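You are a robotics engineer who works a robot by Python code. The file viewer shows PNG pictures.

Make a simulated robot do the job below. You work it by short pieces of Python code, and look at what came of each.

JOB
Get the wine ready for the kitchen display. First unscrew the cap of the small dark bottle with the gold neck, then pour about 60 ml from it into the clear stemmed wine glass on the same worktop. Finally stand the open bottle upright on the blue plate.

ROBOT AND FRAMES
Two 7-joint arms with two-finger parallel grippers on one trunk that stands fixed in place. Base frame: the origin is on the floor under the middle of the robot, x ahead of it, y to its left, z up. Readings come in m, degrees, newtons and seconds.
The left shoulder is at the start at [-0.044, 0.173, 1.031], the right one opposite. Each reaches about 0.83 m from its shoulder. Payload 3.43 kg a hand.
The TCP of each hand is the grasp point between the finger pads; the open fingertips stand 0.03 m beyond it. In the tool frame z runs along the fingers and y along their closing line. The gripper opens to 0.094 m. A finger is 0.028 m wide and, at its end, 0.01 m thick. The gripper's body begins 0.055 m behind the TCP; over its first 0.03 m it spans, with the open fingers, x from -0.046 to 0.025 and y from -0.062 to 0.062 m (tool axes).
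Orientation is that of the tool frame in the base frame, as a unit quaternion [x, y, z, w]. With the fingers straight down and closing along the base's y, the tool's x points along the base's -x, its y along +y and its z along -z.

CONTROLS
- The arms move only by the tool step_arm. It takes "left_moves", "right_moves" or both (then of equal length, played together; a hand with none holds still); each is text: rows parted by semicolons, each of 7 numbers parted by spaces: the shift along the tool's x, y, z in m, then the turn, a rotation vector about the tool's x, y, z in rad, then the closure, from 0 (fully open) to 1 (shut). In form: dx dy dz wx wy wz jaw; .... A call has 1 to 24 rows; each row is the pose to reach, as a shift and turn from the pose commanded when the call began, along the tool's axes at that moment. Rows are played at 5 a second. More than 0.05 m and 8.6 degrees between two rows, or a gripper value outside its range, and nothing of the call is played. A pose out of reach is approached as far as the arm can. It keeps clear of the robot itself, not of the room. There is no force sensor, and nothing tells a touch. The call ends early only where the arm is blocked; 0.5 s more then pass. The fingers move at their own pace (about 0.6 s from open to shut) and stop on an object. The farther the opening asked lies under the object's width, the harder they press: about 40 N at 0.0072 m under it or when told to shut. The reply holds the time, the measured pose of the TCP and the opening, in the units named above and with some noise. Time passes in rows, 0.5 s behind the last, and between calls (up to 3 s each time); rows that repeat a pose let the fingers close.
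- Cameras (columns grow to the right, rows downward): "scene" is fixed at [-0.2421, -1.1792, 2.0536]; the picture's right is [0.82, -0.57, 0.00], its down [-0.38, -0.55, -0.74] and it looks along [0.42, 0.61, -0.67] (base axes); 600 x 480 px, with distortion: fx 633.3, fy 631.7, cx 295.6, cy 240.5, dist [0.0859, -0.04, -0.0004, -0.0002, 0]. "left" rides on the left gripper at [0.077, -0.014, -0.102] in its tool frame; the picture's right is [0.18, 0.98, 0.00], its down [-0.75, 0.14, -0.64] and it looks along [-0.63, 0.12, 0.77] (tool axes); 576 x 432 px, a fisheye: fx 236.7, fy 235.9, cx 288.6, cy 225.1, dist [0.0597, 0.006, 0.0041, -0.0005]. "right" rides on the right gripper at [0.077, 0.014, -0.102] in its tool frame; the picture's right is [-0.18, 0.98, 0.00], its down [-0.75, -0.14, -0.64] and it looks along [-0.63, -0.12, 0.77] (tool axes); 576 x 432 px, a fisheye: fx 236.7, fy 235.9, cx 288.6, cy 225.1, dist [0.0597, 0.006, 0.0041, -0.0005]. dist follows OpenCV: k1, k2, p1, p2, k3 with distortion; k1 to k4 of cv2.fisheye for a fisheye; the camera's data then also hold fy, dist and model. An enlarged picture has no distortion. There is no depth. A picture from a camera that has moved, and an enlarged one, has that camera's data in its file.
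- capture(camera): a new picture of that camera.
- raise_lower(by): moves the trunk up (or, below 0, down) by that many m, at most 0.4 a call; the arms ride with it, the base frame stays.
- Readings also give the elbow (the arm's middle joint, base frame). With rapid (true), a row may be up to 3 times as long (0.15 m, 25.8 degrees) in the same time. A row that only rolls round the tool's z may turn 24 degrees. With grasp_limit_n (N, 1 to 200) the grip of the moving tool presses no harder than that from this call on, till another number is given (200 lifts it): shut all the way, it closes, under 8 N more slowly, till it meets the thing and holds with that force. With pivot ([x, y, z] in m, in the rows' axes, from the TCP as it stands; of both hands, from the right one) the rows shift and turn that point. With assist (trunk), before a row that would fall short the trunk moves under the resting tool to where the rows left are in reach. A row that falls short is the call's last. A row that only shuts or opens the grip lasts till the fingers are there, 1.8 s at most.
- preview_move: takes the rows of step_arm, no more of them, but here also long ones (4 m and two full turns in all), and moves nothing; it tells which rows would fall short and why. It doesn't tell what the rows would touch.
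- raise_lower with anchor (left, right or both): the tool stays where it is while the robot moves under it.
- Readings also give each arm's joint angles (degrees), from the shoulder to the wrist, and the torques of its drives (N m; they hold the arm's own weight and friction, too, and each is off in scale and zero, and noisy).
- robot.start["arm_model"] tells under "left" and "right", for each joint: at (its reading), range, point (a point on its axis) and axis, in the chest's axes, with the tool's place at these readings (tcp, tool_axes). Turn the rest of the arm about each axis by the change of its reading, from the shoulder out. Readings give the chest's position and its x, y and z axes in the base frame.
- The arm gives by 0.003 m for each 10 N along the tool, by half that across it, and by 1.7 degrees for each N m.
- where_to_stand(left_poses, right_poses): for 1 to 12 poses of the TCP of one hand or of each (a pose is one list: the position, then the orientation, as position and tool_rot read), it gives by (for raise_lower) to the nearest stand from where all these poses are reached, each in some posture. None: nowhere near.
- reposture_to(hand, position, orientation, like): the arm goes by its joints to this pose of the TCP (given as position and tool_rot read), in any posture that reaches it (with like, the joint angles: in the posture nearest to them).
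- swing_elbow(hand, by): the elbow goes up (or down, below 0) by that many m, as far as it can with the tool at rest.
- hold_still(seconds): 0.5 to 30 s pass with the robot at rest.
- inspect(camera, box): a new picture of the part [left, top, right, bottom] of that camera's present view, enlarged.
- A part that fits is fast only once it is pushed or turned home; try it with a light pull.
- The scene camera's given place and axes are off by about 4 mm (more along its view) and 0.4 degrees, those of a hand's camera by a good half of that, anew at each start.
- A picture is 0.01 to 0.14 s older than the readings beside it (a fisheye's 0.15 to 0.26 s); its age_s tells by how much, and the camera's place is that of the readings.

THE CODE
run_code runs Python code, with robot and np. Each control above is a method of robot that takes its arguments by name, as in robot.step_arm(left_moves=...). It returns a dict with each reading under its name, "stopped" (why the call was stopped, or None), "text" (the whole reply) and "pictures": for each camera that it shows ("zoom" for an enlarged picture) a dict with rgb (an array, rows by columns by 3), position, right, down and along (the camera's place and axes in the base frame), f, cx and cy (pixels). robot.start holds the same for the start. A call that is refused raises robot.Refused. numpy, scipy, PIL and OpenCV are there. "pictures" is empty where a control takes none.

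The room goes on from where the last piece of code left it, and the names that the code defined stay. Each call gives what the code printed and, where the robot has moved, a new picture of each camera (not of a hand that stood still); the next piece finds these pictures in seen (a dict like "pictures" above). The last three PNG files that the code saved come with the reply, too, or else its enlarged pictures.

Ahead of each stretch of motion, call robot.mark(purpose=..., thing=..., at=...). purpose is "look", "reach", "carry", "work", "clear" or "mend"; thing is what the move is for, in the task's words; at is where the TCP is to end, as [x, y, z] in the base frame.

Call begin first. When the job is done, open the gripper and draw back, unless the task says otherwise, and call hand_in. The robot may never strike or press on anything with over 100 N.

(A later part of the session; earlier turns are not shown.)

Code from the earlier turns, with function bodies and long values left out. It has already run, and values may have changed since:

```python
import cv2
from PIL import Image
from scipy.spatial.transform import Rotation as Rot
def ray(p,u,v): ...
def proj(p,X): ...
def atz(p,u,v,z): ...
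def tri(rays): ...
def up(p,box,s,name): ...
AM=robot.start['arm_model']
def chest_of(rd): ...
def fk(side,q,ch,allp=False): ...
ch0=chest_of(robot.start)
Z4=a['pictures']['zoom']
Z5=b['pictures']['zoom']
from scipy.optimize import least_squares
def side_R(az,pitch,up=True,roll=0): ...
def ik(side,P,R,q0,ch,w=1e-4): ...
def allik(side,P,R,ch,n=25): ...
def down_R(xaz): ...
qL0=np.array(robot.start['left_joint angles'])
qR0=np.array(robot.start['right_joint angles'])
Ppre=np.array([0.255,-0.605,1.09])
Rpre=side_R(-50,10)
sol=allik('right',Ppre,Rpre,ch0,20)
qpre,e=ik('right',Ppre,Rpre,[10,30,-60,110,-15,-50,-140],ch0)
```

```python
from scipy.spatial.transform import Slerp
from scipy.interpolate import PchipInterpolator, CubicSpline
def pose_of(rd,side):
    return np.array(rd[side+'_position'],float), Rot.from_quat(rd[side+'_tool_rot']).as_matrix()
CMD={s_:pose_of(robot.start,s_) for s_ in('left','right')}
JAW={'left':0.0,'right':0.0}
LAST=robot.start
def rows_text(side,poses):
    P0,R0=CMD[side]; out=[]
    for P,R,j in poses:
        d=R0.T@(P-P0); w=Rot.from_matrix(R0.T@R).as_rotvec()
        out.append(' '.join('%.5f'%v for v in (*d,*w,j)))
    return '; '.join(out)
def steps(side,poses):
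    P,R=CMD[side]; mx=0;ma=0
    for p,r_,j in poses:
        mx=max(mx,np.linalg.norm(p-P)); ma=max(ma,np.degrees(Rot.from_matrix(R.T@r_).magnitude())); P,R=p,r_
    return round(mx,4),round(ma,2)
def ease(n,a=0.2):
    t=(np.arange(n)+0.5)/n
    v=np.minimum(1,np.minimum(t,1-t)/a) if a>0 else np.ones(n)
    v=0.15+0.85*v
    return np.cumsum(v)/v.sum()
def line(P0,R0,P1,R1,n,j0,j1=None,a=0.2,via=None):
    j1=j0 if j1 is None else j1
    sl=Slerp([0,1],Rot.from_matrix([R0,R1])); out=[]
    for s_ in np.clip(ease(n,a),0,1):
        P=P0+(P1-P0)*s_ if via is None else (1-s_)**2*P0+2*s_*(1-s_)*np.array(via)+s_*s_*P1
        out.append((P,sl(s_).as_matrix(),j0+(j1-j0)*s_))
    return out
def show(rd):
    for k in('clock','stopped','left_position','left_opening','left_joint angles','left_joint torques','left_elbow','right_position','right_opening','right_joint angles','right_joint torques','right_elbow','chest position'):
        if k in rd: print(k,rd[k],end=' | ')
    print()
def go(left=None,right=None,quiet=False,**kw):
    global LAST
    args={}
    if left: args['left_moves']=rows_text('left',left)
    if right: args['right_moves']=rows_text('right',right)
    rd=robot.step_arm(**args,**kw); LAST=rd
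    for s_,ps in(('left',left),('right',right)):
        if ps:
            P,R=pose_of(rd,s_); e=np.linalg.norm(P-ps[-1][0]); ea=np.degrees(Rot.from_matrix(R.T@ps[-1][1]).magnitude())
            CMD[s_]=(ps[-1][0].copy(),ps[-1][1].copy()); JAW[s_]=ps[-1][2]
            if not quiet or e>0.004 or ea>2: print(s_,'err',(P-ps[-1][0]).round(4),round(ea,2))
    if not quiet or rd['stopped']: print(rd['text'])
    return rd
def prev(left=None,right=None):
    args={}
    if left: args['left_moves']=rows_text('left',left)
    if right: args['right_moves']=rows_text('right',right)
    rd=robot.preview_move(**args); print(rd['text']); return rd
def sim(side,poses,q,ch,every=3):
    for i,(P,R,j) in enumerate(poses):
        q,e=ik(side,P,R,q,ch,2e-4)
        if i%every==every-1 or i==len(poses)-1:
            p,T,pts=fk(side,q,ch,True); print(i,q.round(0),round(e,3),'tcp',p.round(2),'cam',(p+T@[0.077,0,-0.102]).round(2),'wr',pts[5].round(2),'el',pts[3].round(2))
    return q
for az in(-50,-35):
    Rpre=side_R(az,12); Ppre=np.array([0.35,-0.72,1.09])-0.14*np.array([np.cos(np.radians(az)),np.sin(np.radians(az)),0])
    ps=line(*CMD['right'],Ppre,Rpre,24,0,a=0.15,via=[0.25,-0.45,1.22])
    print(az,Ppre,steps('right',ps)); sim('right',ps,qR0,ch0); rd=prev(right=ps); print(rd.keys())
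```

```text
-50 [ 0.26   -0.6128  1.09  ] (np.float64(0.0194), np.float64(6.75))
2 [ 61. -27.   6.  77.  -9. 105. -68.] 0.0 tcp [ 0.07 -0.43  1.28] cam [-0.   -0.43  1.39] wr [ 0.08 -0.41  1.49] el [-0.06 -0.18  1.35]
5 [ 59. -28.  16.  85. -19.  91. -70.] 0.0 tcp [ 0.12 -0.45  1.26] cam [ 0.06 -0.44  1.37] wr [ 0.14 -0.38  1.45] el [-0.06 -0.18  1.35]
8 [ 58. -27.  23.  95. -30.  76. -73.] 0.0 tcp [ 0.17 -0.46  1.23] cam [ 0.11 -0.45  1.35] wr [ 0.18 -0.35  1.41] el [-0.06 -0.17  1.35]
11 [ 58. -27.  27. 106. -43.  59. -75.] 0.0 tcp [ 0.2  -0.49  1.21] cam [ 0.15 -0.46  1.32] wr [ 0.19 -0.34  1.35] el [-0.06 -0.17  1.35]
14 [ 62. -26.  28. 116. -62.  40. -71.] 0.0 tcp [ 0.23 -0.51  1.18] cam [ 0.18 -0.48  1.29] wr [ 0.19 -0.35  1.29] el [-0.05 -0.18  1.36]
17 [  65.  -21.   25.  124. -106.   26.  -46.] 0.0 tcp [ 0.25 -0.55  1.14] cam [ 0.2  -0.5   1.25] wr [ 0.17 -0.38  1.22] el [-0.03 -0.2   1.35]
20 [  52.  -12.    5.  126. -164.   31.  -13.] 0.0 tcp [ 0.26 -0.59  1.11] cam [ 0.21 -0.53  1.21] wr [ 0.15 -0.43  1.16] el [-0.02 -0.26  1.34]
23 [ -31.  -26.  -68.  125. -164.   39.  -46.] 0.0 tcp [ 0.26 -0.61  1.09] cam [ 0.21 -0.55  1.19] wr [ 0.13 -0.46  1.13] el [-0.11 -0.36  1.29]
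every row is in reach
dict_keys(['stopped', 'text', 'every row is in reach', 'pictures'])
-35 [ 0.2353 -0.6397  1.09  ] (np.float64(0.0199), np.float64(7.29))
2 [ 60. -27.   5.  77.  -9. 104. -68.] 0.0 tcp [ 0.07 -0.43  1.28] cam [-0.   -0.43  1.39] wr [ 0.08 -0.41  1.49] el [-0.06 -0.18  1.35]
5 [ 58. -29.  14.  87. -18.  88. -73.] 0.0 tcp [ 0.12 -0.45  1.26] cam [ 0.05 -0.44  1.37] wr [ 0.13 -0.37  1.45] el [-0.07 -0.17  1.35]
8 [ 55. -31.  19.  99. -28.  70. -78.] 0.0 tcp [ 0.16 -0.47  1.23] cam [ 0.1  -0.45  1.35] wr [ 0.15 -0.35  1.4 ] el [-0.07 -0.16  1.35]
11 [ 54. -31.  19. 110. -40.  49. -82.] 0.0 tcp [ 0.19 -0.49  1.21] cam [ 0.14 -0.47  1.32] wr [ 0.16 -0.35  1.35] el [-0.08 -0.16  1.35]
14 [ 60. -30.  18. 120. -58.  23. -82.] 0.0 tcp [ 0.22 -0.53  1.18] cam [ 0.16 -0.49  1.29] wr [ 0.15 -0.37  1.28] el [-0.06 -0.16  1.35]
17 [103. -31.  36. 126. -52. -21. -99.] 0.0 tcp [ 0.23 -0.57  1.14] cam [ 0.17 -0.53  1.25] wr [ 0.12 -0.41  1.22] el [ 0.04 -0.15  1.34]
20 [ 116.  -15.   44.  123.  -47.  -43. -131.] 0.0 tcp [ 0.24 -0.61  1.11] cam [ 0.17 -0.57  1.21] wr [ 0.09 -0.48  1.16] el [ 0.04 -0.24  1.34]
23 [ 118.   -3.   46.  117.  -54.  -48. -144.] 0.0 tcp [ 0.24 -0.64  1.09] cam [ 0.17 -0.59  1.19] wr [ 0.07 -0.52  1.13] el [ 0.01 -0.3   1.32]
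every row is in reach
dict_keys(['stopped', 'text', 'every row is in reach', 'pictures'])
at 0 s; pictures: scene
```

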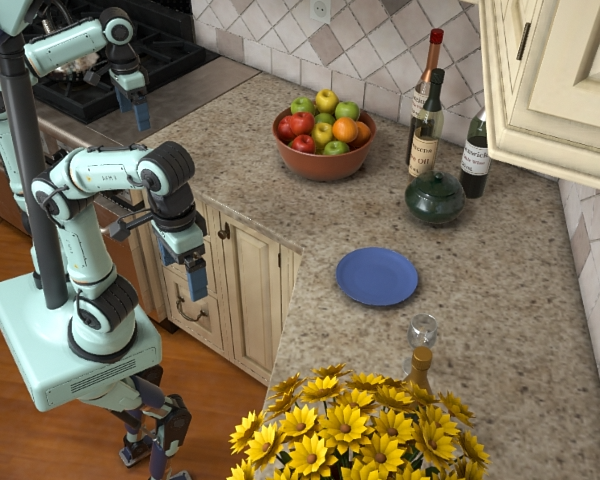

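```python
az=-36
Rpre=side_R(az,12); adir=np.array([np.cos(np.radians(az)),np.sin(np.radians(az)),0])
Ppre=np.array([0.355,-0.717,1.09])-0.135*adir
qpre,e=ik('right',Ppre,Rpre,[62,0,-2,117,-45,-48,-150],ch0); print(Ppre,qpre.round(0),e,fk('right',qpre,ch0,True)[2][3])
P0,R0=CMD['right']; via=np.array([0.24,-0.47,1.20])
ps=[]; q=qR0.copy()
for s_ in ease(24,0.12):
    P=(1-s_)**2*P0+2*s_*(1-s_)*via+s_*s_*Ppre
    qn=qR0+(qpre-qR0)*s_
    sol=least_squares(lambda x:np.r_[(fk('right',np.r_[x,qn[4:]],ch0)[0]-P)*10,1e-4*(x-qn[:4])],qn[:4])
    q=np.r_[sol.x,qn[4:]]; p,T=fk('right',q,ch0)
    ps.append((P,Rot.from_matrix(T).as_matrix(),0.0))
ps[-1]=(Ppre,Rpre,0.0)
print(steps('right',ps)); sim('right',ps,qR0,ch0)
prev(right=ps)
Rg=side_R(az,12)
chain=ps[1::2]+[(np.array([0.355,-0.717,1.01]),Rg,0),(np.array([0.33,-0.66,1.05]),Rg,0),(np.array([0.34,-0.4,1.05]),side_R(10,12),0),(np.array([0.39,-0.05,1.05]),side_R(58,12),0),
   (np.array([0.40,-0.35,1.07]),side_R(10,12),0),(np.array([0.48,-0.54,1.07]),side_R(-25,12),0),(np.array([0.49,-0.53,1.12]),side_R(-25,12,roll=100),0),(np.array([0.49,-0.53,1.08]),side_R(-25,12),0),(np.array([0.54,-0.39,1.02]),side_R(-5,12),0)]
prev(right=chain)
```

```text
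[ 0.2458 -0.6376  1.09  ] [  64.   -2.   -4.  117.  -50.  -44. -148.] 1.0664997391365795e-05 [-0.0022 -0.3054  1.3236]
(np.float64(0.0194), np.float64(9.06))
2 [ 58. -29.   3.  80.  -8. 100. -73.] 0.0 tcp [ 0.07 -0.44  1.28] cam [-0.   -0.44  1.38] wr [ 0.07 -0.41  1.48] el [-0.07 -0.17  1.35]
5 [ 52. -33.   8.  94. -16.  78. -83.] 0.0 tcp [ 0.12 -0.45  1.25] cam [ 0.05 -0.46  1.36] wr [ 0.1  -0.37  1.44] el [-0.09 -0.16  1.35]
8 [ 48. -34.   9. 106. -24.  57. -93.] 0.0 tcp [ 0.16 -0.48  1.22] cam [ 0.09 -0.47  1.33] wr [ 0.11 -0.36  1.39] el [-0.11 -0.16  1.35]
11 [  45.  -33.    7.  115.  -35.   37. -101.] 0.0 tcp [ 0.19 -0.5   1.2 ] cam [ 0.13 -0.49  1.31] wr [ 0.12 -0.37  1.33] el [-0.11 -0.17  1.35]
14 [  48.  -29.    3.  121.  -46.   15. -108.] 0.0 tcp [ 0.22 -0.53  1.17] cam [ 0.16 -0.51  1.28] wr [ 0.12 -0.39  1.28] el [-0.09 -0.19  1.35]
17 [  64.  -21.    8.  123.  -50.  -11. -119.] 0.0 tcp [ 0.23 -0.57  1.14] cam [ 0.17 -0.54  1.25] wr [ 0.11 -0.43  1.22] el [-0.04 -0.21  1.35]
20 [  71.  -10.    7.  121.  -48.  -32. -139.] 0.0 tcp [ 0.24 -0.61  1.11] cam [ 0.18 -0.57  1.21] wr [ 0.09 -0.48  1.17] el [-0.01 -0.26  1.34]
23 [  73.   -2.    5.  117.  -50.  -44. -148.] 0.0 tcp [ 0.25 -0.64  1.09] cam [ 0.18 -0.59  1.19] wr [ 0.08 -0.52  1.13] el [-0.   -0.3   1.32]
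every row is in reach
right hand would fall short: row 15, 18 (row 15: joint 6 at its end (1 is at the shoulder); short by 0.134 m and 167.0 degrees; another posture of the arm reaches the last pose; with assist the robot looks for a place from which the rows are in reach)
at 0 s; pictures: scene
```

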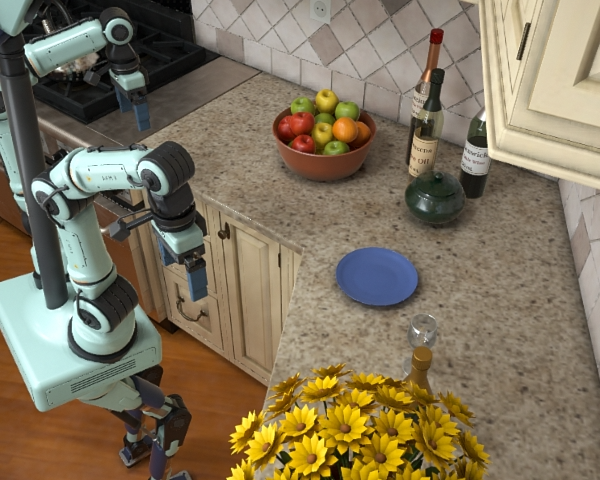

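```python
def rows_text(side,poses):
    P0,R0=CMD[side]; out=[]; wp=np.zeros(3)
    for P,R,j in poses:
        d=R0.T@(P-P0); w=Rot.from_matrix(R0.T@R).as_rotvec(); n=np.linalg.norm(w)
        if n>1e-6:
            c=[w/n*(n+2*np.pi*k) for k in(-1,0,1)]; w=min(c,key=lambda x:np.linalg.norm(x-wp))
        wp=w
        out.append(' '.join('%.5f'%v for v in (*d,*w,j)))
    return '; '.join(out)
prev(right=chain)
sim('right',chain,qR0,ch0,1)
```

```text
every row is in reach
0 [ 60. -27.   1.  76.  -6. 106. -70.] 0.0 tcp [ 0.06 -0.43  1.29] cam [-0.02 -0.44  1.39] wr [ 0.06 -0.42  1.49] el [-0.07 -0.18  1.35]
1 [ 56. -31.   5.  85. -10.  92. -77.] 0.0 tcp [ 0.09 -0.44  1.27] cam [ 0.01 -0.45  1.37] wr [ 0.08 -0.39  1.47] el [-0.08 -0.17  1.35]
2 [ 52. -33.   8.  94. -16.  78. -83.] 0.0 tcp [ 0.12 -0.45  1.25] cam [ 0.05 -0.46  1.36] wr [ 0.1  -0.37  1.44] el [-0.09 -0.16  1.35]
3 [ 49. -34.   9. 102. -22.  64. -90.] 0.0 tcp [ 0.15 -0.47  1.23] cam [ 0.08 -0.47  1.34] wr [ 0.11 -0.36  1.4 ] el [-0.1  -0.16  1.35]
4 [ 46. -34.   9. 109. -28.  50. -96.] 0.0 tcp [ 0.17 -0.48  1.22] cam [ 0.1  -0.48  1.32] wr [ 0.12 -0.36  1.37] el [-0.11 -0.16  1.35]
5 [  45.  -33.    7.  115.  -35.   37. -101.] 0.0 tcp [ 0.19 -0.5   1.2 ] cam [ 0.13 -0.49  1.31] wr [ 0.12 -0.37  1.33] el [-0.11 -0.17  1.35]
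6 [  46.  -30.    4.  119.  -42.   22. -106.] 0.0 tcp [ 0.21 -0.52  1.18] cam [ 0.15 -0.51  1.29] wr [ 0.12 -0.38  1.3 ] el [-0.1  -0.18  1.35]
7 [  51.  -27.    3.  122.  -50.    7. -110.] 0.0 tcp [ 0.22 -0.54  1.16] cam [ 0.16 -0.52  1.27] wr [ 0.11 -0.4   1.26] el [-0.08 -0.19  1.35]
8 [  63.  -21.    7.  123.  -48.  -11. -121.] 0.0 tcp [ 0.23 -0.57  1.14] cam [ 0.17 -0.54  1.25] wr [ 0.11 -0.43  1.22] el [-0.04 -0.21  1.35]
9 [  67.  -14.    6.  122.  -46.  -25. -134.] 0.0 tcp [ 0.24 -0.6   1.12] cam [ 0.18 -0.56  1.22] wr [ 0.1  -0.47  1.19] el [-0.02 -0.24  1.35]
10 [  69.   -6.    4.  119.  -49.  -38. -144.] 0.0 tcp [ 0.24 -0.62  1.1 ] cam [ 0.18 -0.58  1.2 ] wr [ 0.09 -0.5   1.15] el [-0.01 -0.28  1.33]
11 [  70.   -2.    2.  117.  -50.  -44. -148.] 0.0 tcp [ 0.25 -0.64  1.09] cam [ 0.18 -0.59  1.19] wr [ 0.08 -0.52  1.13] el [-0.   -0.31  1.32]
12 [  61.   24.    3.   90.  -41.  -36. -157.] 0.0 tcp [ 0.35 -0.72  1.01] cam [ 0.29 -0.67  1.11] wr [ 0.19 -0.6   1.05] el [ 0.06 -0.4   1.23]
13 [  60.   11.    3.  106.  -36.  -38. -161.] 0.0 tcp [ 0.33 -0.66  1.05] cam [ 0.26 -0.61  1.15] wr [ 0.17 -0.54  1.09] el [ 0.03 -0.36  1.29]
14 [  57.   -2.    6.  130.  -76.  -60. -150.] 0.0 tcp [ 0.34 -0.4   1.05] cam [ 0.26 -0.41  1.15] wr [ 0.14 -0.43  1.09] el [ 0.01 -0.3   1.32]
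15 [  27.   12.   27.  128.  -83.  -44. -152.] 0.0 tcp [ 0.39 -0.05  1.05] cam [ 0.35 -0.12  1.15] wr [ 0.28 -0.22  1.09] el [ 0.08 -0.31  1.3 ]
16 [  44.   -2.    9.  128.  -64.  -47. -154.] 0.0 tcp [ 0.4  -0.35  1.07] cam [ 0.32 -0.36  1.17] wr [ 0.2  -0.38  1.11] el [ 0.01 -0.3   1.33]
17 [  22.   15.  -14.  100.  -22.  -30. -172.] 0.001 tcp [ 0.48 -0.54  1.07] cam [ 0.4  -0.5   1.17] wr [ 0.3  -0.46  1.11] el [ 0.09 -0.33  1.28]
18 [ 39.  11.  10.  97. -12. -20. -86.] 0.001 tcp [ 0.49 -0.53  1.12] cam [ 0.36 -0.56  1.13] wr [ 0.31 -0.45  1.16] el [ 0.06 -0.33  1.29]
19 [  15.   15.  -21.   99.  -20.  -28. -172.] 0.001 tcp [ 0.49 -0.53  1.08] cam [ 0.41 -0.49  1.18] wr [ 0.31 -0.45  1.12] el [ 0.09 -0.32  1.29]
20 [  12.   22.  -14.  105.  -31.  -38. -170.] 0.0 tcp [ 0.54 -0.39  1.02] cam [ 0.46 -0.38  1.12] wr [ 0.34 -0.37  1.06] el [ 0.13 -0.31  1.27]
at 0 s; pictures: scene
```

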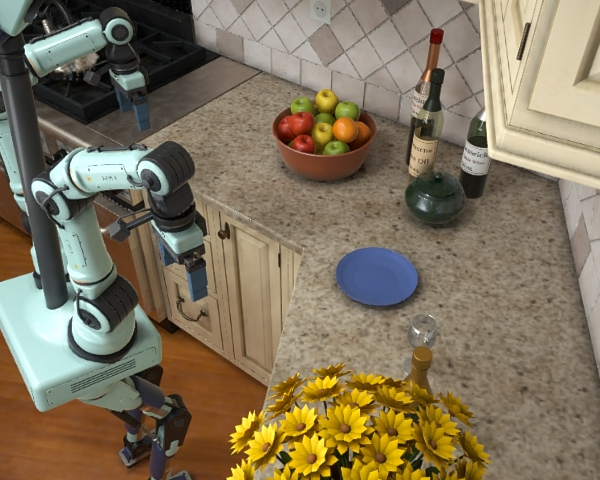

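```python
def dense_path(fn,N=120):
    return [fn(s_) for s_ in np.linspace(0,1,N+1)]
def resample(dense,n,a=0.15,lp=0.05,la=8.6):
    c=[0]
    for (p0,r0,_),(p1,r1,_) in zip(dense[:-1],dense[1:]):
        c.append(c[-1]+1e-9+np.hypot(np.linalg.norm(p1-p0)/lp,np.degrees(Rot.from_matrix(r0.T@r1).magnitude())/la))
    c=np.array(c)/c[-1]; Ps=np.array([d[0] for d in dense]); J=np.array([d[2] for d in dense])
    sl=Slerp(c,Rot.from_matrix([d[1] for d in dense]))
    return [(np.array([np.interp(s_,c,Ps[:,k]) for k in range(3)]),sl(s_).as_matrix(),float(np.interp(s_,c,J))) for s_ in np.clip(ease(n,a),0,1)]
ps2=resample([(P0,R0,0.0)]+ps,24,0.1); print(steps('right',ps2))
rd=prev(right=ps2)
if steps('right',ps2)[1]<8.55 and 'every row' in rd['text']:
    robot.mark(purpose='reach',thing='small dark bottle with the gold neck',at=Ppre.tolist())
    rd=go(right=ps2)
```

```text
(np.float64(0.0207), np.float64(7.14))
every row is in reach
right err [-0.0018 -0.0006  0.0016] 0.25
clock: 5.4
left_position: [0.2133, 0.1734, 1.2528]
left_tool_rot: [0.0, 1.0, 0.001, 0.0]
left_opening: 0.0941
left_joint angles: [29.2, -18.1, 45.6, 87.2, -8.5, 104.1, 11.7]
left_joint torques: [-1.1, -4.37, 0.78, -5.59, 0.0, 0.02, 0.02]
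left_elbow: [-0.0595, 0.2217, 1.3479]
right_position: [0.244, -0.6382, 1.0916]
right_tool_rot: [0.738, -0.239, 0.599, 0.196]
right_opening: 0.0937
right_joint angles: [80.2, -1.9, 11.5, 117.4, -50.7, -44.7, -147.6]
right_joint torques: [-0.65, -11.45, 0.06, -5.89, 0.54, -1.05, -0.1]
right_elbow: [0.0025, -0.3027, 1.3229]
right joints allow a turn about the tool's z of: [320.0, -20.0]
trunk travel left (down, up): [-0.305, 0.03]
chest position: [-0.075, 0.0007, 1.0347]
chest axes: [[0.9932, 0.0, -0.1162], [0.0, 1.0, 0.0], [0.1162, 0.0, 0.9932]]
at 5 s; pictures: scene, right
```

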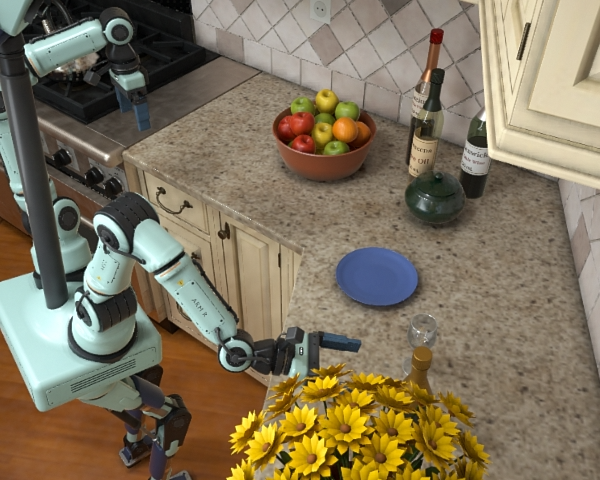

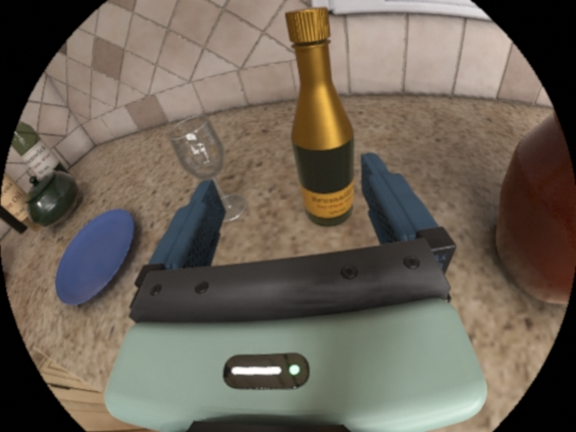

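```python
R1=seen['right']
a=robot.inspect(camera='right',box=[210,0,440,230]); B1=a['pictures']['zoom']; print(a['text'])
a=robot.inspect(camera='right',box=[150,105,270,225]); G1=a['pictures']['zoom']; print(a['text'])
a=robot.inspect(camera='right',box=[270,0,350,80]); C1=a['pictures']['zoom']; print(a['text'])
for z in (B1,G1,C1): print({k:v for k,v in z.items() if k!='rgb'})
```

```text
1.60 times; it has an f, cx and cy of its own
3.91 times; it has an f, cx and cy of its own
3.95 times; it has an f, cx and cy of its own
{'position': array([ 0.1696, -0.601 ,  1.1863]), 'right': array([-0.6067, -0.7747, -0.178 ]), 'down': array([-0.5515,  0.5715, -0.6077]), 'along': array([ 0.5726, -0.2705, -0.774 ]), 'f': 379.6, 'cx': 185.3, 'cy': 567.0, 'age_s': 0.168}
{'position': array([ 0.1696, -0.601 ,  1.1863]), 'right': array([-0.6067, -0.7747, -0.178 ]), 'down': array([-0.5515,  0.5715, -0.6077]), 'along': array([ 0.5726, -0.2705, -0.774 ]), 'f': 925.1, 'cx': 648.9, 'cy': 570.2, 'age_s': 0.168}
{'position': array([ 0.1696, -0.601 ,  1.1863]), 'right': array([-0.6067, -0.7747, -0.178 ]), 'down': array([-0.5515,  0.5715, -0.6077]), 'along': array([ 0.5726, -0.2705, -0.774 ]), 'f': 935.0, 'cx': 171.3, 'cy': 1219.0, 'age_s': 0.168}
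at 5 s; pictures: 022_zoom.png, 023_zoom.png, 024_zoom.png
```

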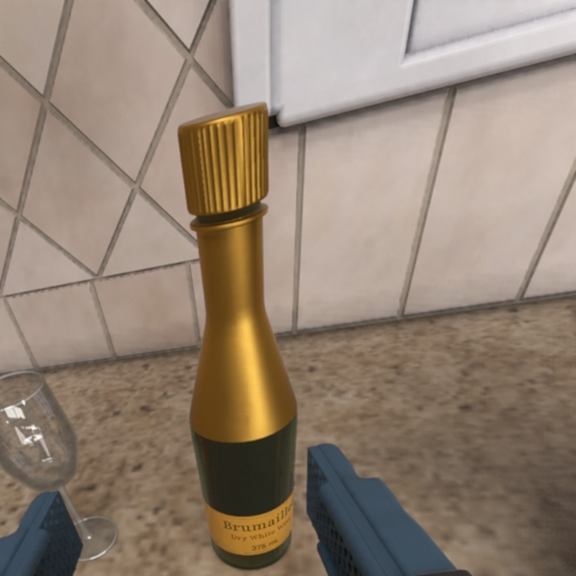

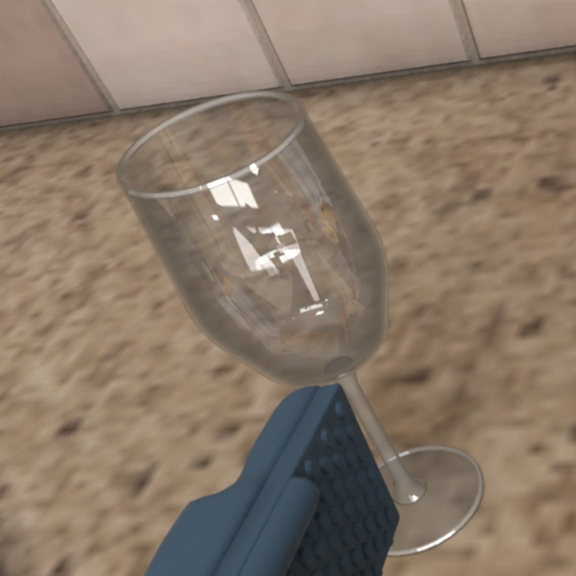

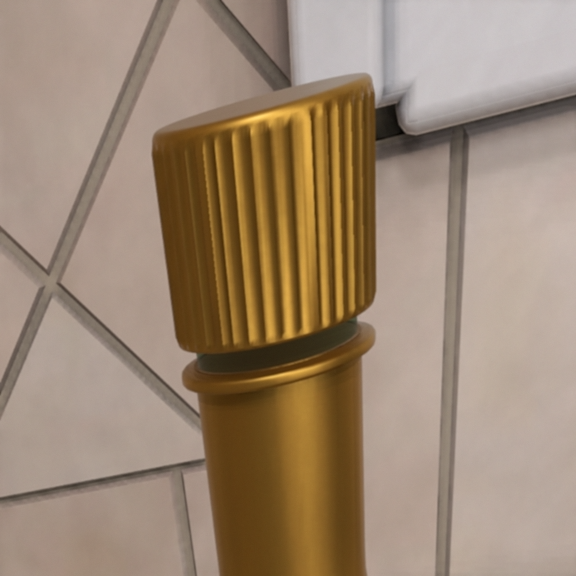

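```python
print('cap top',tri([ray(C1,263,106),ray(Z4,288,290)]))
print('rim',tri([ray(G1,211,144),ray(Z4,297,111)]))
print('foot',tri([ray(G1,412,497),ray(Z4,244,370),ray(Z5,326,293)]))
def rz(p,u,v,ax):
    o,d=ray(p,u,v); t=((np.array(ax[:2])-o[:2])@d[:2])/(d[:2]@d[:2]); X=o+t*d
    n=np.array([-d[1],d[0]])/np.linalg.norm(d[:2])
    return round(float((X[:2]-ax[:2])@n),4),round(float(X[2]),4)
capT=tri([ray(C1,263,106),ray(Z4,288,290)])[0]
for nm,pic,pts in [('cap',C1,[(153,145),(374,85),(178,340),(375,300),(183,378),(375,338),(200,410),(361,365),(220,570),(366,570)]),('body',B1,[(205,320),(266,310),(190,415),(297,410),(205,500),(294,495),(212,545),(291,540)])]:
    for uv in pts: print(nm,uv,rz(pic,*uv,capT))
print('base front',atz(B1,250,569,0.94))
def ortho(p,ax,zr,w=0.05,s=4000,name=None,grid=True):
    o=np.array(p['position']); d=np.array(ax[:2])-o[:2]; d/=np.linalg.norm(d); n=np.array([d[1],-d[0]])
    us=np.arange(-w,w,1/s); zs=np.arange(zr[1],zr[0],-1/s)
    U,Zz=np.meshgrid(us,zs)
    X=np.stack([ax[0]+U*n[0],ax[1]+U*n[1],Zz],-1).reshape(-1,3)
    uv=proj(p,X).reshape(*U.shape,2).astype(np.float32)
    im=cv2.remap(np.ascontiguousarray(p['rgb']),uv[...,0],uv[...,1],cv2.INTER_CUBIC)
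    if grid:
        for z in np.arange(np.ceil(zr[0]*100)/100,zr[1],0.01):
            v=int(round((zr[1]-z)*s)); cv2.line(im,(0,v),(12,v),(255,0,0),1); cv2.putText(im,'%.2f'%z,(14,v+4),0,0.35,(255,0,0),1)
        for u in np.arange(-np.floor(w*100)/100,w,0.01):
            x=int(round((u+w)*s)); cv2.line(im,(x,0),(x,14 if abs(u)>1e-6 else 30),(255,0,0),1)
    if name: Image.fromarray(im).save(name)
    return im
ortho(B1,capT,(0.9,1.19),0.06,3000,'a.png')
ortho(G1,[0.44,-0.639],(0.91,1.11),0.06,4500,'b.png');
```

```text
cap top (array([ 0.3267, -0.7391,  1.1771]), [0.0001, 0.0001])
rim (array([ 0.4382, -0.6412,  1.0876]), [0.0002, 0.0002])
foot (array([ 0.4394, -0.6405,  0.9437]), [0.004, 0.001, 0.0045])
cap (153, 145) (0.0164, 1.1764)
cap (374, 85) (-0.0155, 1.1764)
cap (178, 340) (0.0164, 1.155)
cap (375, 300) (-0.0154, 1.1543)
cap (183, 378) (0.0164, 1.1502)
cap (375, 338) (-0.0154, 1.1497)
cap (200, 410) (0.0142, 1.1455)
cap (361, 365) (-0.0131, 1.1467)
cap (220, 570) (0.0141, 1.1215)
cap (366, 570) (-0.0134, 1.117)
body (205, 320) (0.0151, 1.1147)
body (266, 310) (-0.0141, 1.1142)
body (190, 415) (0.0305, 1.0685)
body (297, 410) (-0.0307, 1.0627)
body (205, 500) (0.0309, 1.0022)
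body (294, 495) (-0.0317, 0.9991)
body (212, 545) (0.032, 0.9532)
body (291, 540) (-0.0314, 0.9519)
base front [ 0.3118 -0.7229  0.94  ]
at 5 s; pictures: a.png, b.png
```

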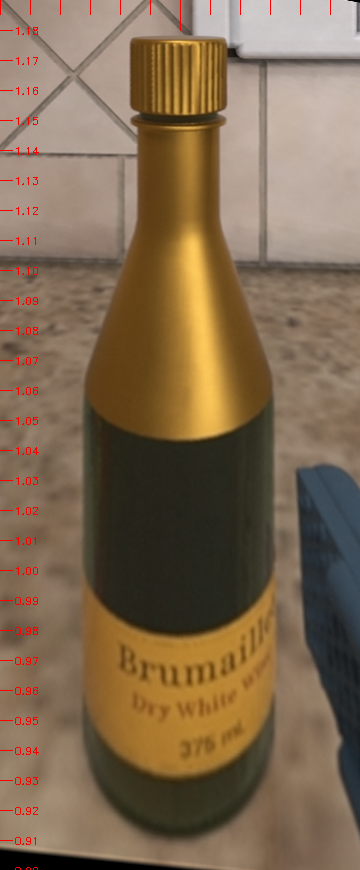

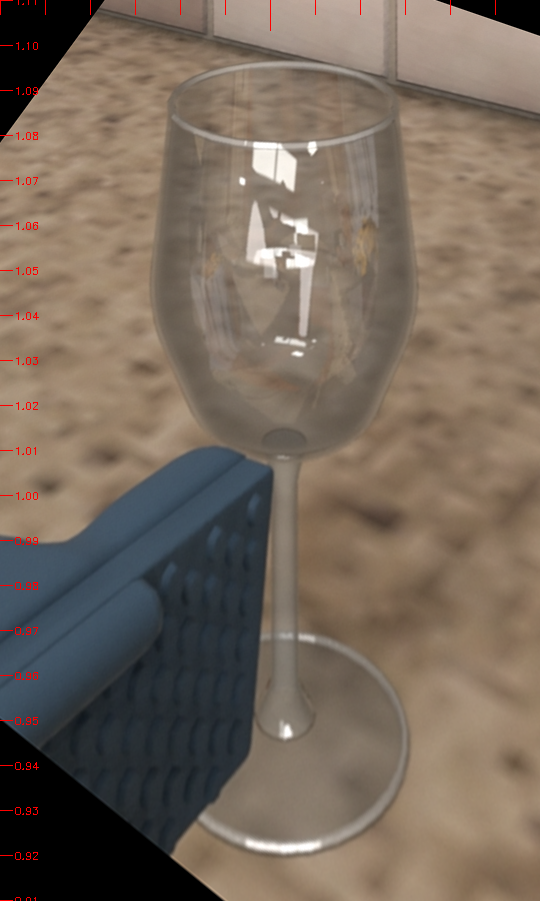

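```python
BOT0=np.array([0.3267,-0.7391]); ZG=1.025
azg=-37; Rg=side_R(azg,12); ad=np.array([np.cos(np.radians(azg)),np.sin(np.radians(azg)),0])
Pg=np.array([*BOT0,ZG])
def bez(pts,s_):
    pts=[np.array(p,float) for p in pts]
    while len(pts)>1: pts=[(1-s_)*a+s_*b for a,b in zip(pts[:-1],pts[1:])]
    return pts[0]
def curve(side,ctrl,R1,n,j0,j1=None,a=0.25,start=None):
    P0,R0=CMD[side] if start is None else start
    j1=j0 if j1 is None else j1
    sl=Slerp([0,1],Rot.from_matrix([R0,R1]))
    return resample(dense_path(lambda s_:(bez([P0]+list(ctrl),s_),sl(s_).as_matrix(),j0+(j1-j0)*s_)),n,a)
ps=curve('right',[Pg-0.125*ad+[0,0,0.035],Pg-0.10*ad+[0,0,0.015],Pg-0.06*ad+[0,0,0.005],Pg],Rg,11,0.0,a=0.35)
lat=np.array([-ad[1],ad[0],0])
for P,R,j in ps: print(((P-Pg)@ad).round(3),((P-Pg)@lat).round(4),P[2].round(3))
print(steps('right',ps)); prev(right=ps)
robot.mark(purpose='reach',thing='small dark bottle with the gold neck',at=Pg.tolist())
rd=go(right=ps)
R2=robot.capture(camera='right')['pictures']['right']
Image.fromarray(R2['rgb']).save('a.png')
```

```text
-0.125 0.0284 1.086
-0.124 0.0215 1.079
-0.119 0.0129 1.068
-0.107 0.0055 1.055
-0.09 0.0018 1.044
-0.07 0.0005 1.036
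-0.049 0.0001 1.032
-0.03 0.0 1.028
-0.016 0.0 1.026
-0.005 0.0 1.025
0.0 0.0 1.025
(np.float64(0.0211), np.float64(0.16))
every row is in reach
right err [-0.0004 -0.0003  0.0011] 0.34
clock: 8.1
left_position: [0.2134, 0.1733, 1.2528]
left_tool_rot: [0.0, 1.0, 0.001, 0.0]
left_opening: 0.0941
left_joint angles: [29.2, -18.1, 45.5, 87.2, -8.4, 104.1, 11.7]
left_joint torques: [-1.09, -4.25, 0.82, -5.64, 0.01, 0.02, 0.02]
left_elbow: [-0.0595, 0.2217, 1.3479]
right_position: [0.3263, -0.7394, 1.0261]
right_tool_rot: [0.736, -0.245, 0.599, 0.199]
right_opening: 0.0937
right_joint angles: [71.8, 23.0, 12.1, 88.2, -47.7, -34.2, -152.6]
right_joint torques: [-1.34, -17.21, 1.21, -6.52, 0.28, -1.03, -0.06]
right_elbow: [0.0377, -0.4096, 1.2384]
right joints allow a turn about the tool's z of: [360.0, -20.0]
trunk travel left (down, up): [-0.305, 0.03]
chest position: [-0.0749, 0.0006, 1.0347]
chest axes: [[0.9932, 0.0, -0.1163], [0.0, 1.0, 0.0001], [0.1163, -0.0001, 0.9932]]
at 8 s; pictures: scene, right, a.png
```

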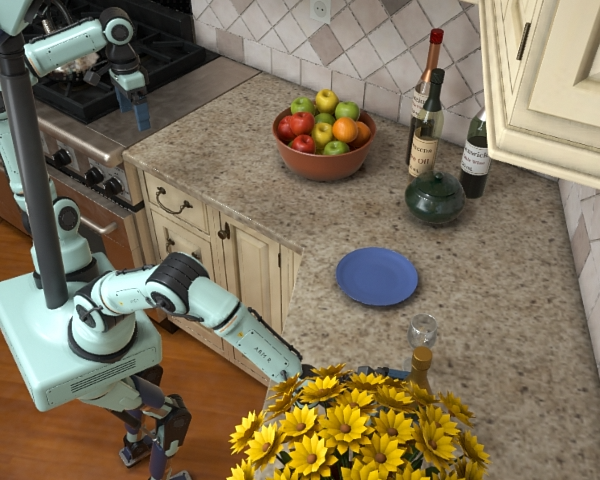

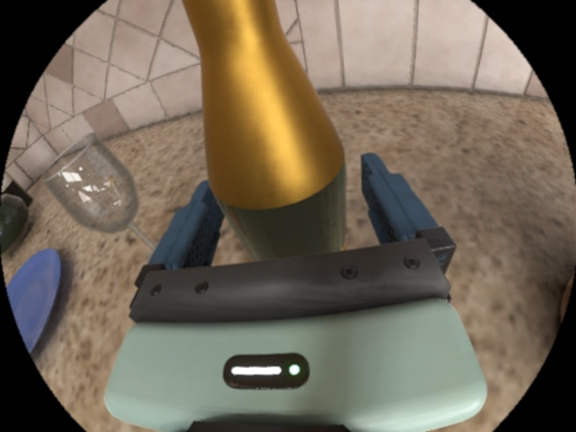

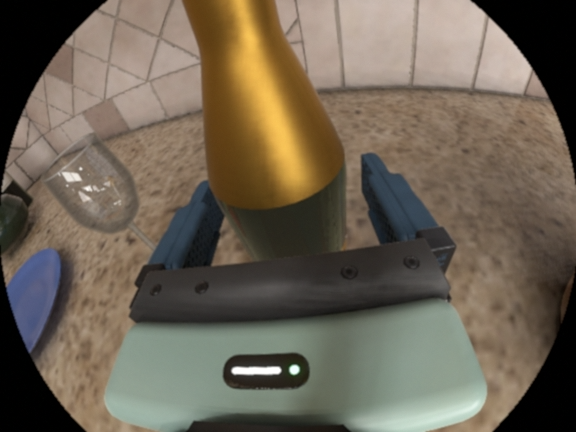

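```python
a=robot.inspect(camera='right',box=[45,125,155,245]); G2=a['pictures']['zoom']; print(a['text'])
GL=np.array([0.4382,-0.6412])
ortho(R2,BOT0,(0.97,1.14),0.06,4000,'a.png')
ortho(G2,GL,(0.98,1.11),0.05,7000,'b.png')
Image.fromarray(G2['rgb']).save('c.png')
```

```text
2.59 times; it has an f, cx and cy of its own
at 8 s; pictures: a.png, b.png, c.png
```

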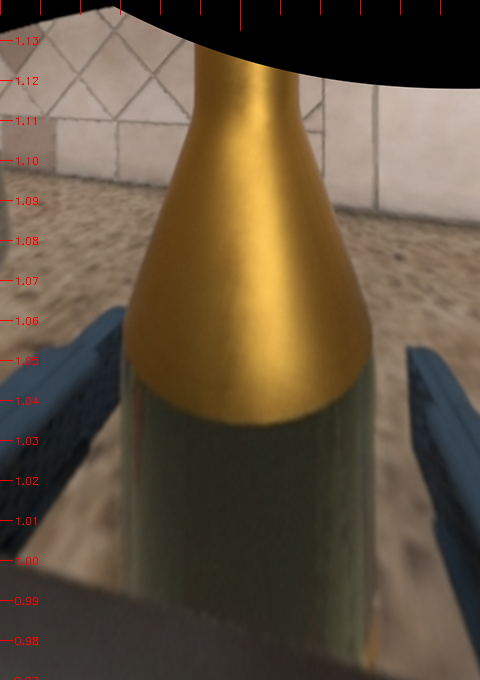

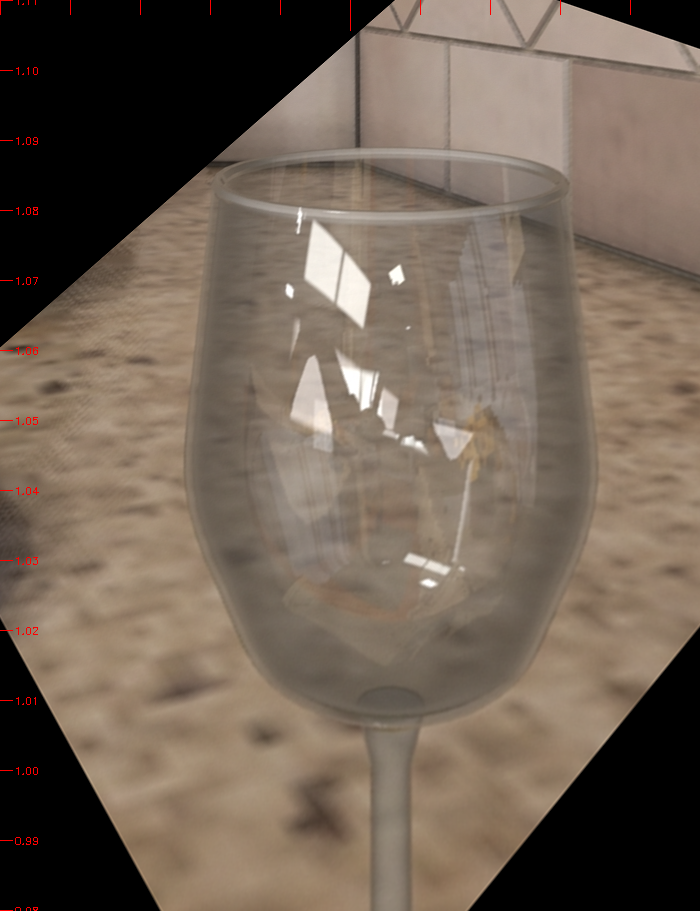

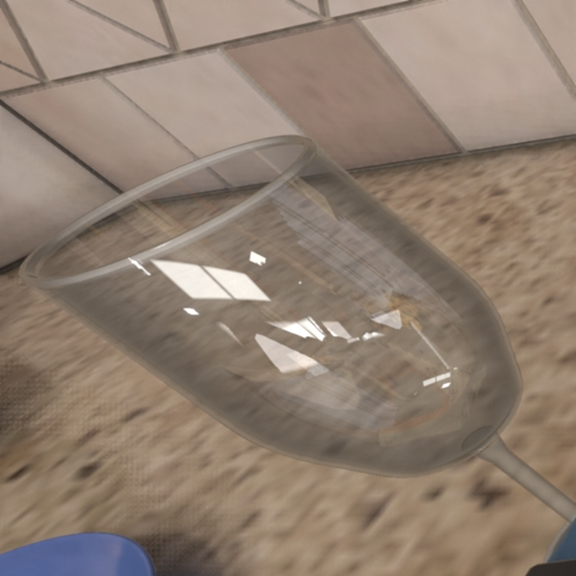

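```python
def oray(p,ax,zr,w,s,x,y):
    o=np.array(p['position']); d=np.array(ax[:2])-o[:2]; d/=np.linalg.norm(d); n=np.array([d[1],-d[0]])
    u=-w+x/s; X=np.array([ax[0]+u*n[0],ax[1]+u*n[1],zr[1]-y/s]); dd=X-o
    return o,dd/np.linalg.norm(dd)
g1=lambda x,y:oray(G1,[0.44,-0.639],(0.91,1.11),0.06,4500,x,y)
g2=lambda x,y:oray(G2,GL,(0.98,1.11),0.05,7000,x,y)
print('rim',tri([g1(284,105),g2(393,184)]))
print('stemtop',tri([g1(284,441),g2(391,700)]))
print('foot',tri([g1(285,738),ray(Z5,326,293)]))
# bottle: tangent rays of the body in both views
b1=lambda x,y:oray(B1,capT,(0.9,1.19),0.06,3000,x,y)
b2=lambda x,y:oray(R2,BOT0,(0.97,1.14),0.06,4000,x,y)
def fitcyl(rs,x0):
    def f(x):
        return [abs(np.cross(np.r_[d[:2]/np.linalg.norm(d[:2]),0],np.r_[x[:2]-o[:2],0])[2])-x[2] for o,d in rs]
    s_=least_squares(f,x0); return s_.x,s_.fun
print('body',fitcyl([b1(85,500),b1(274,500),b2(121,450),b2(375,450)],[*BOT0,0.03]))
print('neck',fitcyl([b1(138,180),b1(220,180),b2(195,80),b2(299,85)],[*BOT0,0.014]))
print('gold edge front',tri([b1(179,441),b2(246,425)]))
```

```text
rim (array([ 0.4518, -0.6438,  1.0818]), [0.0004, 0.0004])
stemtop (array([ 0.4507, -0.6438,  1.0042]), [0.0005, 0.0005])
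foot (array([ 0.4455, -0.6429,  0.9364]), [0.0033, 0.0033])
body (array([ 0.3327, -0.7442,  0.0324]), array([-0.    , -0.0001,  0.    ,  0.0001]))
neck (array([ 0.3336, -0.7446,  0.0142]), array([ 0.,  0., -0., -0.]))
gold edge front (array([ 0.3176, -0.7338,  1.0479]), [0.003, 0.003])
at 8 s; pictures: none, as the robot has not moved
```

```python
BOT=np.array([0.3331,-0.7443]); Pg=np.array([BOT[0]+0.0003,BOT[1]+0.0002,ZG])
P0=CMD['right'][0]
ps=[(P0+(Pg-P0)*0.5,Rg,0.08),(Pg,Rg,0.18),(Pg,Rg,1.0)]
robot.mark(purpose='reach',thing='small dark bottle with the gold neck',at=Pg.tolist())
rd=go(right=ps)
GRASP=pose_of(rd,'right')
```

```text
right err [-0.0004  0.0002  0.0023] 0.19
clock: 9.5
left_position: [0.2133, 0.1734, 1.2528]
left_tool_rot: [0.0, 1.0, 0.001, 0.0]
left_opening: 0.0941
left_joint angles: [29.2, -18.1, 45.6, 87.2, -8.5, 104.1, 11.7]
left_joint torques: [-1.14, -4.46, 0.76, -5.63, 0.02, 0.03, 0.01]
left_elbow: [-0.0595, 0.2217, 1.3479]
right_position: [0.333, -0.7439, 1.0273]
right_tool_rot: [0.736, -0.246, 0.598, 0.2]
right_opening: 0.0667
right_joint angles: [71.1, 24.0, 12.1, 86.2, -47.8, -33.0, -152.2]
right_joint torques: [-1.03, -17.91, 1.13, -6.03, 0.29, -1.11, -0.07]
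right_elbow: [0.0401, -0.4114, 1.2334]
right joints allow a turn about the tool's z of: [360.0, -20.0]
trunk travel left (down, up): [-0.305, 0.03]
chest position: [-0.075, 0.0007, 1.0347]
chest axes: [[0.9932, 0.0, -0.1162], [0.0, 1.0, 0.0], [0.1162, 0.0, 0.9932]]
at 10 s; pictures: scene, right
```

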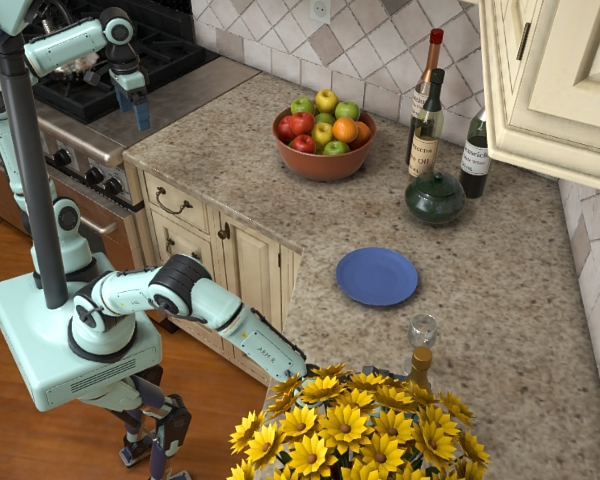

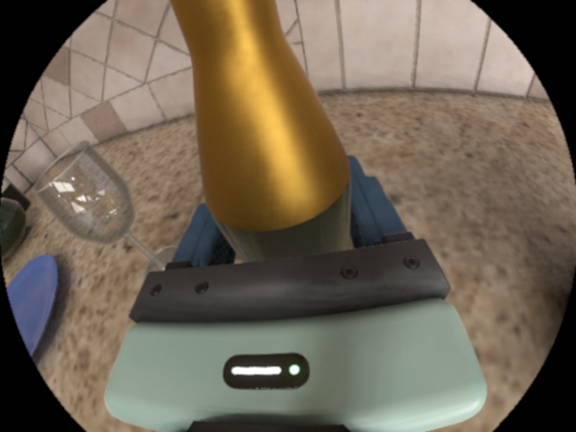

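```python
rd=robot.capture(camera='right'); R3=rd['pictures']['right']; print(rd['text'])
Pm,Rm=GRASP
CAP_T=Rm.T@(np.array([*BOT,1.1767])-Pm); AX_T=Rm.T@np.array([0,0,1.]); print(CAP_T,AX_T)
ST=np.array([0.36,-0.025,0.99]); azs=58
Rs=Rot.from_euler('z',azs-azg,degrees=True).as_matrix()@Rg
def carry(s_):
    P=bez([Pg,Pg+[-0.005,0.004,0.075],[0.27,-0.63,1.09],[0.33,-0.35,1.08],[0.36,-0.2,0.99],ST],s_)
    f=np.clip((P[1]+0.70)/(ST[1]+0.70),0,1); f=1-(1-f)**1.3
    return P,Rot.from_euler('z',(azs-azg)*f,degrees=True).as_matrix()@Rg,1.0
pr=resample(dense_path(carry),24,0.22)
capS=ST+Rs@CAP_T; print(capS)
HOV=capS+[-0.012,0.015,0.065]
def lpath(s_):
    return bez([CMD['left'][0],[0.29,0.10,1.25],HOV],s_),down_R(180-165*s_),0.3*s_
pl=resample(dense_path(lpath),24,0.12)
print(steps('right',pr),steps('left',pl))
sim('right',pr,np.array(LAST['right_joint angles']),ch0,2); sim('left',pl,np.array(LAST['left_joint angles']),ch0,4)
for (P,R,_),(Q,_,_) in zip(pr,pl):
    c=P+R@CAP_T; print(P.round(3),'glass d',np.hypot(P[0]-0.45,P[1]+0.644).round(3),'base z',(P[2]-0.09).round(3),'edge',((0.654-P[0]+P[1])/1.414).round(3),'cap-lefttip',(Q-[0,0,0.03]-c).round(3))
prev(left=pl,right=pr);
```

```text
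taken
[ 0.1463  0.0003 -0.0303] [ 0.9788  0.0002 -0.2046]
[ 0.3607 -0.0245  1.1394]
(np.float64(0.0411), np.float64(6.05)) (np.float64(0.0119), np.float64(7.69))
1 [  72.   20.   13.   89.  -49.  -32. -150.] 0.0 tcp [ 0.33 -0.73  1.05] cam [ 0.26 -0.68  1.15] wr [ 0.17 -0.61  1.09] el [ 0.03 -0.4   1.25]
3 [  72.   11.   13.  100.  -49.  -35. -150.] 0.0 tcp [ 0.32 -0.68  1.07] cam [ 0.25 -0.64  1.17] wr [ 0.15 -0.57  1.12] el [ 0.02 -0.36  1.29]
5 [  74.    5.   12.  109.  -62.  -45. -143.] 0.0 tcp [ 0.31 -0.62  1.08] cam [ 0.23 -0.59  1.18] wr [ 0.13 -0.54  1.12] el [ 0.01 -0.34  1.3 ]
7 [  75.    1.   12.  116.  -71.  -55. -142.] 0.0 tcp [ 0.31 -0.55  1.08] cam [ 0.23 -0.54  1.17] wr [ 0.12 -0.51  1.12] el [ 0.01 -0.32  1.32]
9 [  74.   -2.   13.  123.  -77.  -61. -143.] 0.0 tcp [ 0.32 -0.48  1.07] cam [ 0.23 -0.48  1.16] wr [ 0.12 -0.48  1.11] el [ 0.   -0.3   1.32]
11 [  71.   -3.   16.  128.  -82.  -65. -146.] 0.0 tcp [ 0.32 -0.41  1.06] cam [ 0.24 -0.43  1.15] wr [ 0.13 -0.45  1.1 ] el [ 0.   -0.3   1.33]
13 [  68.   -2.   20.  132.  -85.  -65. -151.] 0.0 tcp [ 0.33 -0.34  1.04] cam [ 0.25 -0.37  1.14] wr [ 0.15 -0.42  1.09] el [ 0.01 -0.3   1.32]
15 [  62.    1.   25.  136.  -86.  -62. -155.] 0.0 tcp [ 0.34 -0.26  1.03] cam [ 0.27 -0.31  1.12] wr [ 0.17 -0.37  1.07] el [ 0.02 -0.31  1.32]
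17 [  56.    7.   30.  137.  -84.  -56. -161.] 0.0 tcp [ 0.35 -0.19  1.01] cam [ 0.29 -0.24  1.11] wr [ 0.2  -0.32  1.05] el [ 0.04 -0.32  1.3 ]
19 [  47.   14.   35.  137.  -80.  -48. -168.] 0.0 tcp [ 0.36 -0.11  1.  ] cam [ 0.31 -0.17  1.09] wr [ 0.23 -0.27  1.04] el [ 0.07 -0.34  1.28]
21 [  32.   18.   28.  136.  -74.  -46. -172.] 0.001 tcp [ 0.36 -0.05  0.99] cam [ 0.31 -0.12  1.09] wr [ 0.25 -0.22  1.03] el [ 0.1  -0.33  1.27]
23 [   9.   19.    8.  136.  -69.  -51. -172.] 0.001 tcp [ 0.36 -0.03  0.99] cam [ 0.32 -0.1   1.09] wr [ 0.25 -0.2   1.03] el [ 0.12 -0.29  1.28]
3 [ 25. -11.  51.  84. -13. 105.  -0.] 0.0 tcp [0.23 0.15 1.25] cam [0.16 0.18 1.35] wr [0.23 0.15 1.46] el [-0.03  0.25  1.35]
7 [ 18.   1.  58.  79. -21. 107. -19.] 0.0 tcp [0.26 0.12 1.25] cam [0.21 0.18 1.35] wr [0.26 0.12 1.45] el [0.02 0.27 1.33]
11 [ 11.  13.  64.  75. -31. 110. -38.] 0.0 tcp [0.29 0.09 1.24] cam [0.28 0.17 1.34] wr [0.29 0.09 1.44] el [0.08 0.27 1.32]
15 [  3.  24.  67.  69. -40. 113. -61.] 0.0 tcp [0.31 0.06 1.23] cam [0.34 0.13 1.33] wr [0.31 0.06 1.43] el [0.13 0.25 1.29]
19 [ -5.  33.  67.  63. -47. 115. -88.] 0.0 tcp [0.33 0.02 1.22] cam [0.4  0.06 1.32] wr [0.33 0.02 1.42] el [0.17 0.22 1.27]
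23 [ -11.   37.   64.   58.  -50.  115. -109.] 0.0 tcp [ 0.35 -0.01  1.2 ] cam [0.42 0.01 1.31] wr [ 0.35 -0.01  1.41] el [0.18 0.19 1.26]
[ 0.332 -0.742  1.036] glass d 0.154 base z 0.946 edge -0.297 cap-lefttip [-0.117  0.914  0.037]
[ 0.328 -0.733  1.052] glass d 0.151 base z 0.962 edge -0.288 cap-lefttip [-0.109  0.901  0.021]
[ 0.322 -0.712  1.066] glass d 0.145 base z 0.976 edge -0.268 cap-lefttip [-0.096  0.873  0.006]
[ 0.317 -0.685  1.074] glass d 0.139 base z 0.984 edge -0.246 cap-lefttip [-0.084  0.839 -0.002]
[ 0.314 -0.655  1.077] glass d 0.137 base z 0.987 edge -0.223 cap-lefttip [-0.074  0.802 -0.006]
[ 0.312 -0.621  1.079] glass d 0.14 base z 0.989 edge -0.197 cap-lefttip [-0.066  0.761 -0.009]
[ 0.311 -0.587  1.078] glass d 0.15 base z 0.988 edge -0.173 cap-lefttip [-0.059  0.719 -0.009]
[ 0.312 -0.552  1.076] glass d 0.166 base z 0.986 edge -0.149 cap-lefttip [-0.053  0.676 -0.008]
[ 0.314 -0.517  1.072] glass d 0.186 base z 0.982 edge -0.125 cap-lefttip [-0.048  0.633 -0.007]
[ 0.316 -0.482  1.068] glass d 0.21 base z 0.978 edge -0.102 cap-lefttip [-0.044  0.59  -0.004]
[ 0.32  -0.446  1.063] glass d 0.237 base z 0.973 edge -0.079 cap-lefttip [-0.041  0.546 -0.001]
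[ 0.323 -0.41   1.058] glass d 0.266 base z 0.968 edge -0.056 cap-lefttip [-0.038  0.501  0.002]
[ 0.327 -0.374  1.051] glass d 0.296 base z 0.961 edge -0.034 cap-lefttip [-0.036  0.456  0.006]
[ 0.332 -0.338  1.044] glass d 0.328 base z 0.954 edge -0.011 cap-lefttip [-0.035  0.411  0.011]
[ 0.337 -0.301  1.036] glass d 0.362 base z 0.946 edge 0.012 cap-lefttip [-0.033  0.365  0.016]
[ 0.341 -0.263  1.028] glass d 0.396 base z 0.938 edge 0.035 cap-lefttip [-0.032  0.318  0.021]
[ 0.346 -0.225  1.02 ] glass d 0.432 base z 0.93 edge 0.059 cap-lefttip [-0.031  0.271  0.026]
[ 0.351 -0.185  1.011] glass d 0.469 base z 0.921 edge 0.083 cap-lefttip [-0.029  0.222  0.032]
[ 0.354 -0.145  1.003] glass d 0.508 base z 0.913 edge 0.109 cap-lefttip [-0.028  0.172  0.036]
[ 0.357 -0.109  0.997] glass d 0.543 base z 0.907 edge 0.133 cap-lefttip [-0.025  0.127  0.039]
[ 0.359 -0.078  0.993] glass d 0.573 base z 0.903 edge 0.153 cap-lefttip [-0.021  0.086  0.039]
[ 0.36  -0.054  0.991] glass d 0.597 base z 0.901 edge 0.17 cap-lefttip [-0.017  0.053  0.038]
[ 0.36  -0.036  0.99 ] glass d 0.615 base z 0.9 edge 0.183 cap-lefttip [-0.014  0.029  0.036]
[ 0.36  -0.025  0.99 ] glass d 0.626 base z 0.9 edge 0.19 cap-lefttip [-0.012  0.015  0.035]
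every row is in reach
at 10 s; pictures: scene
```

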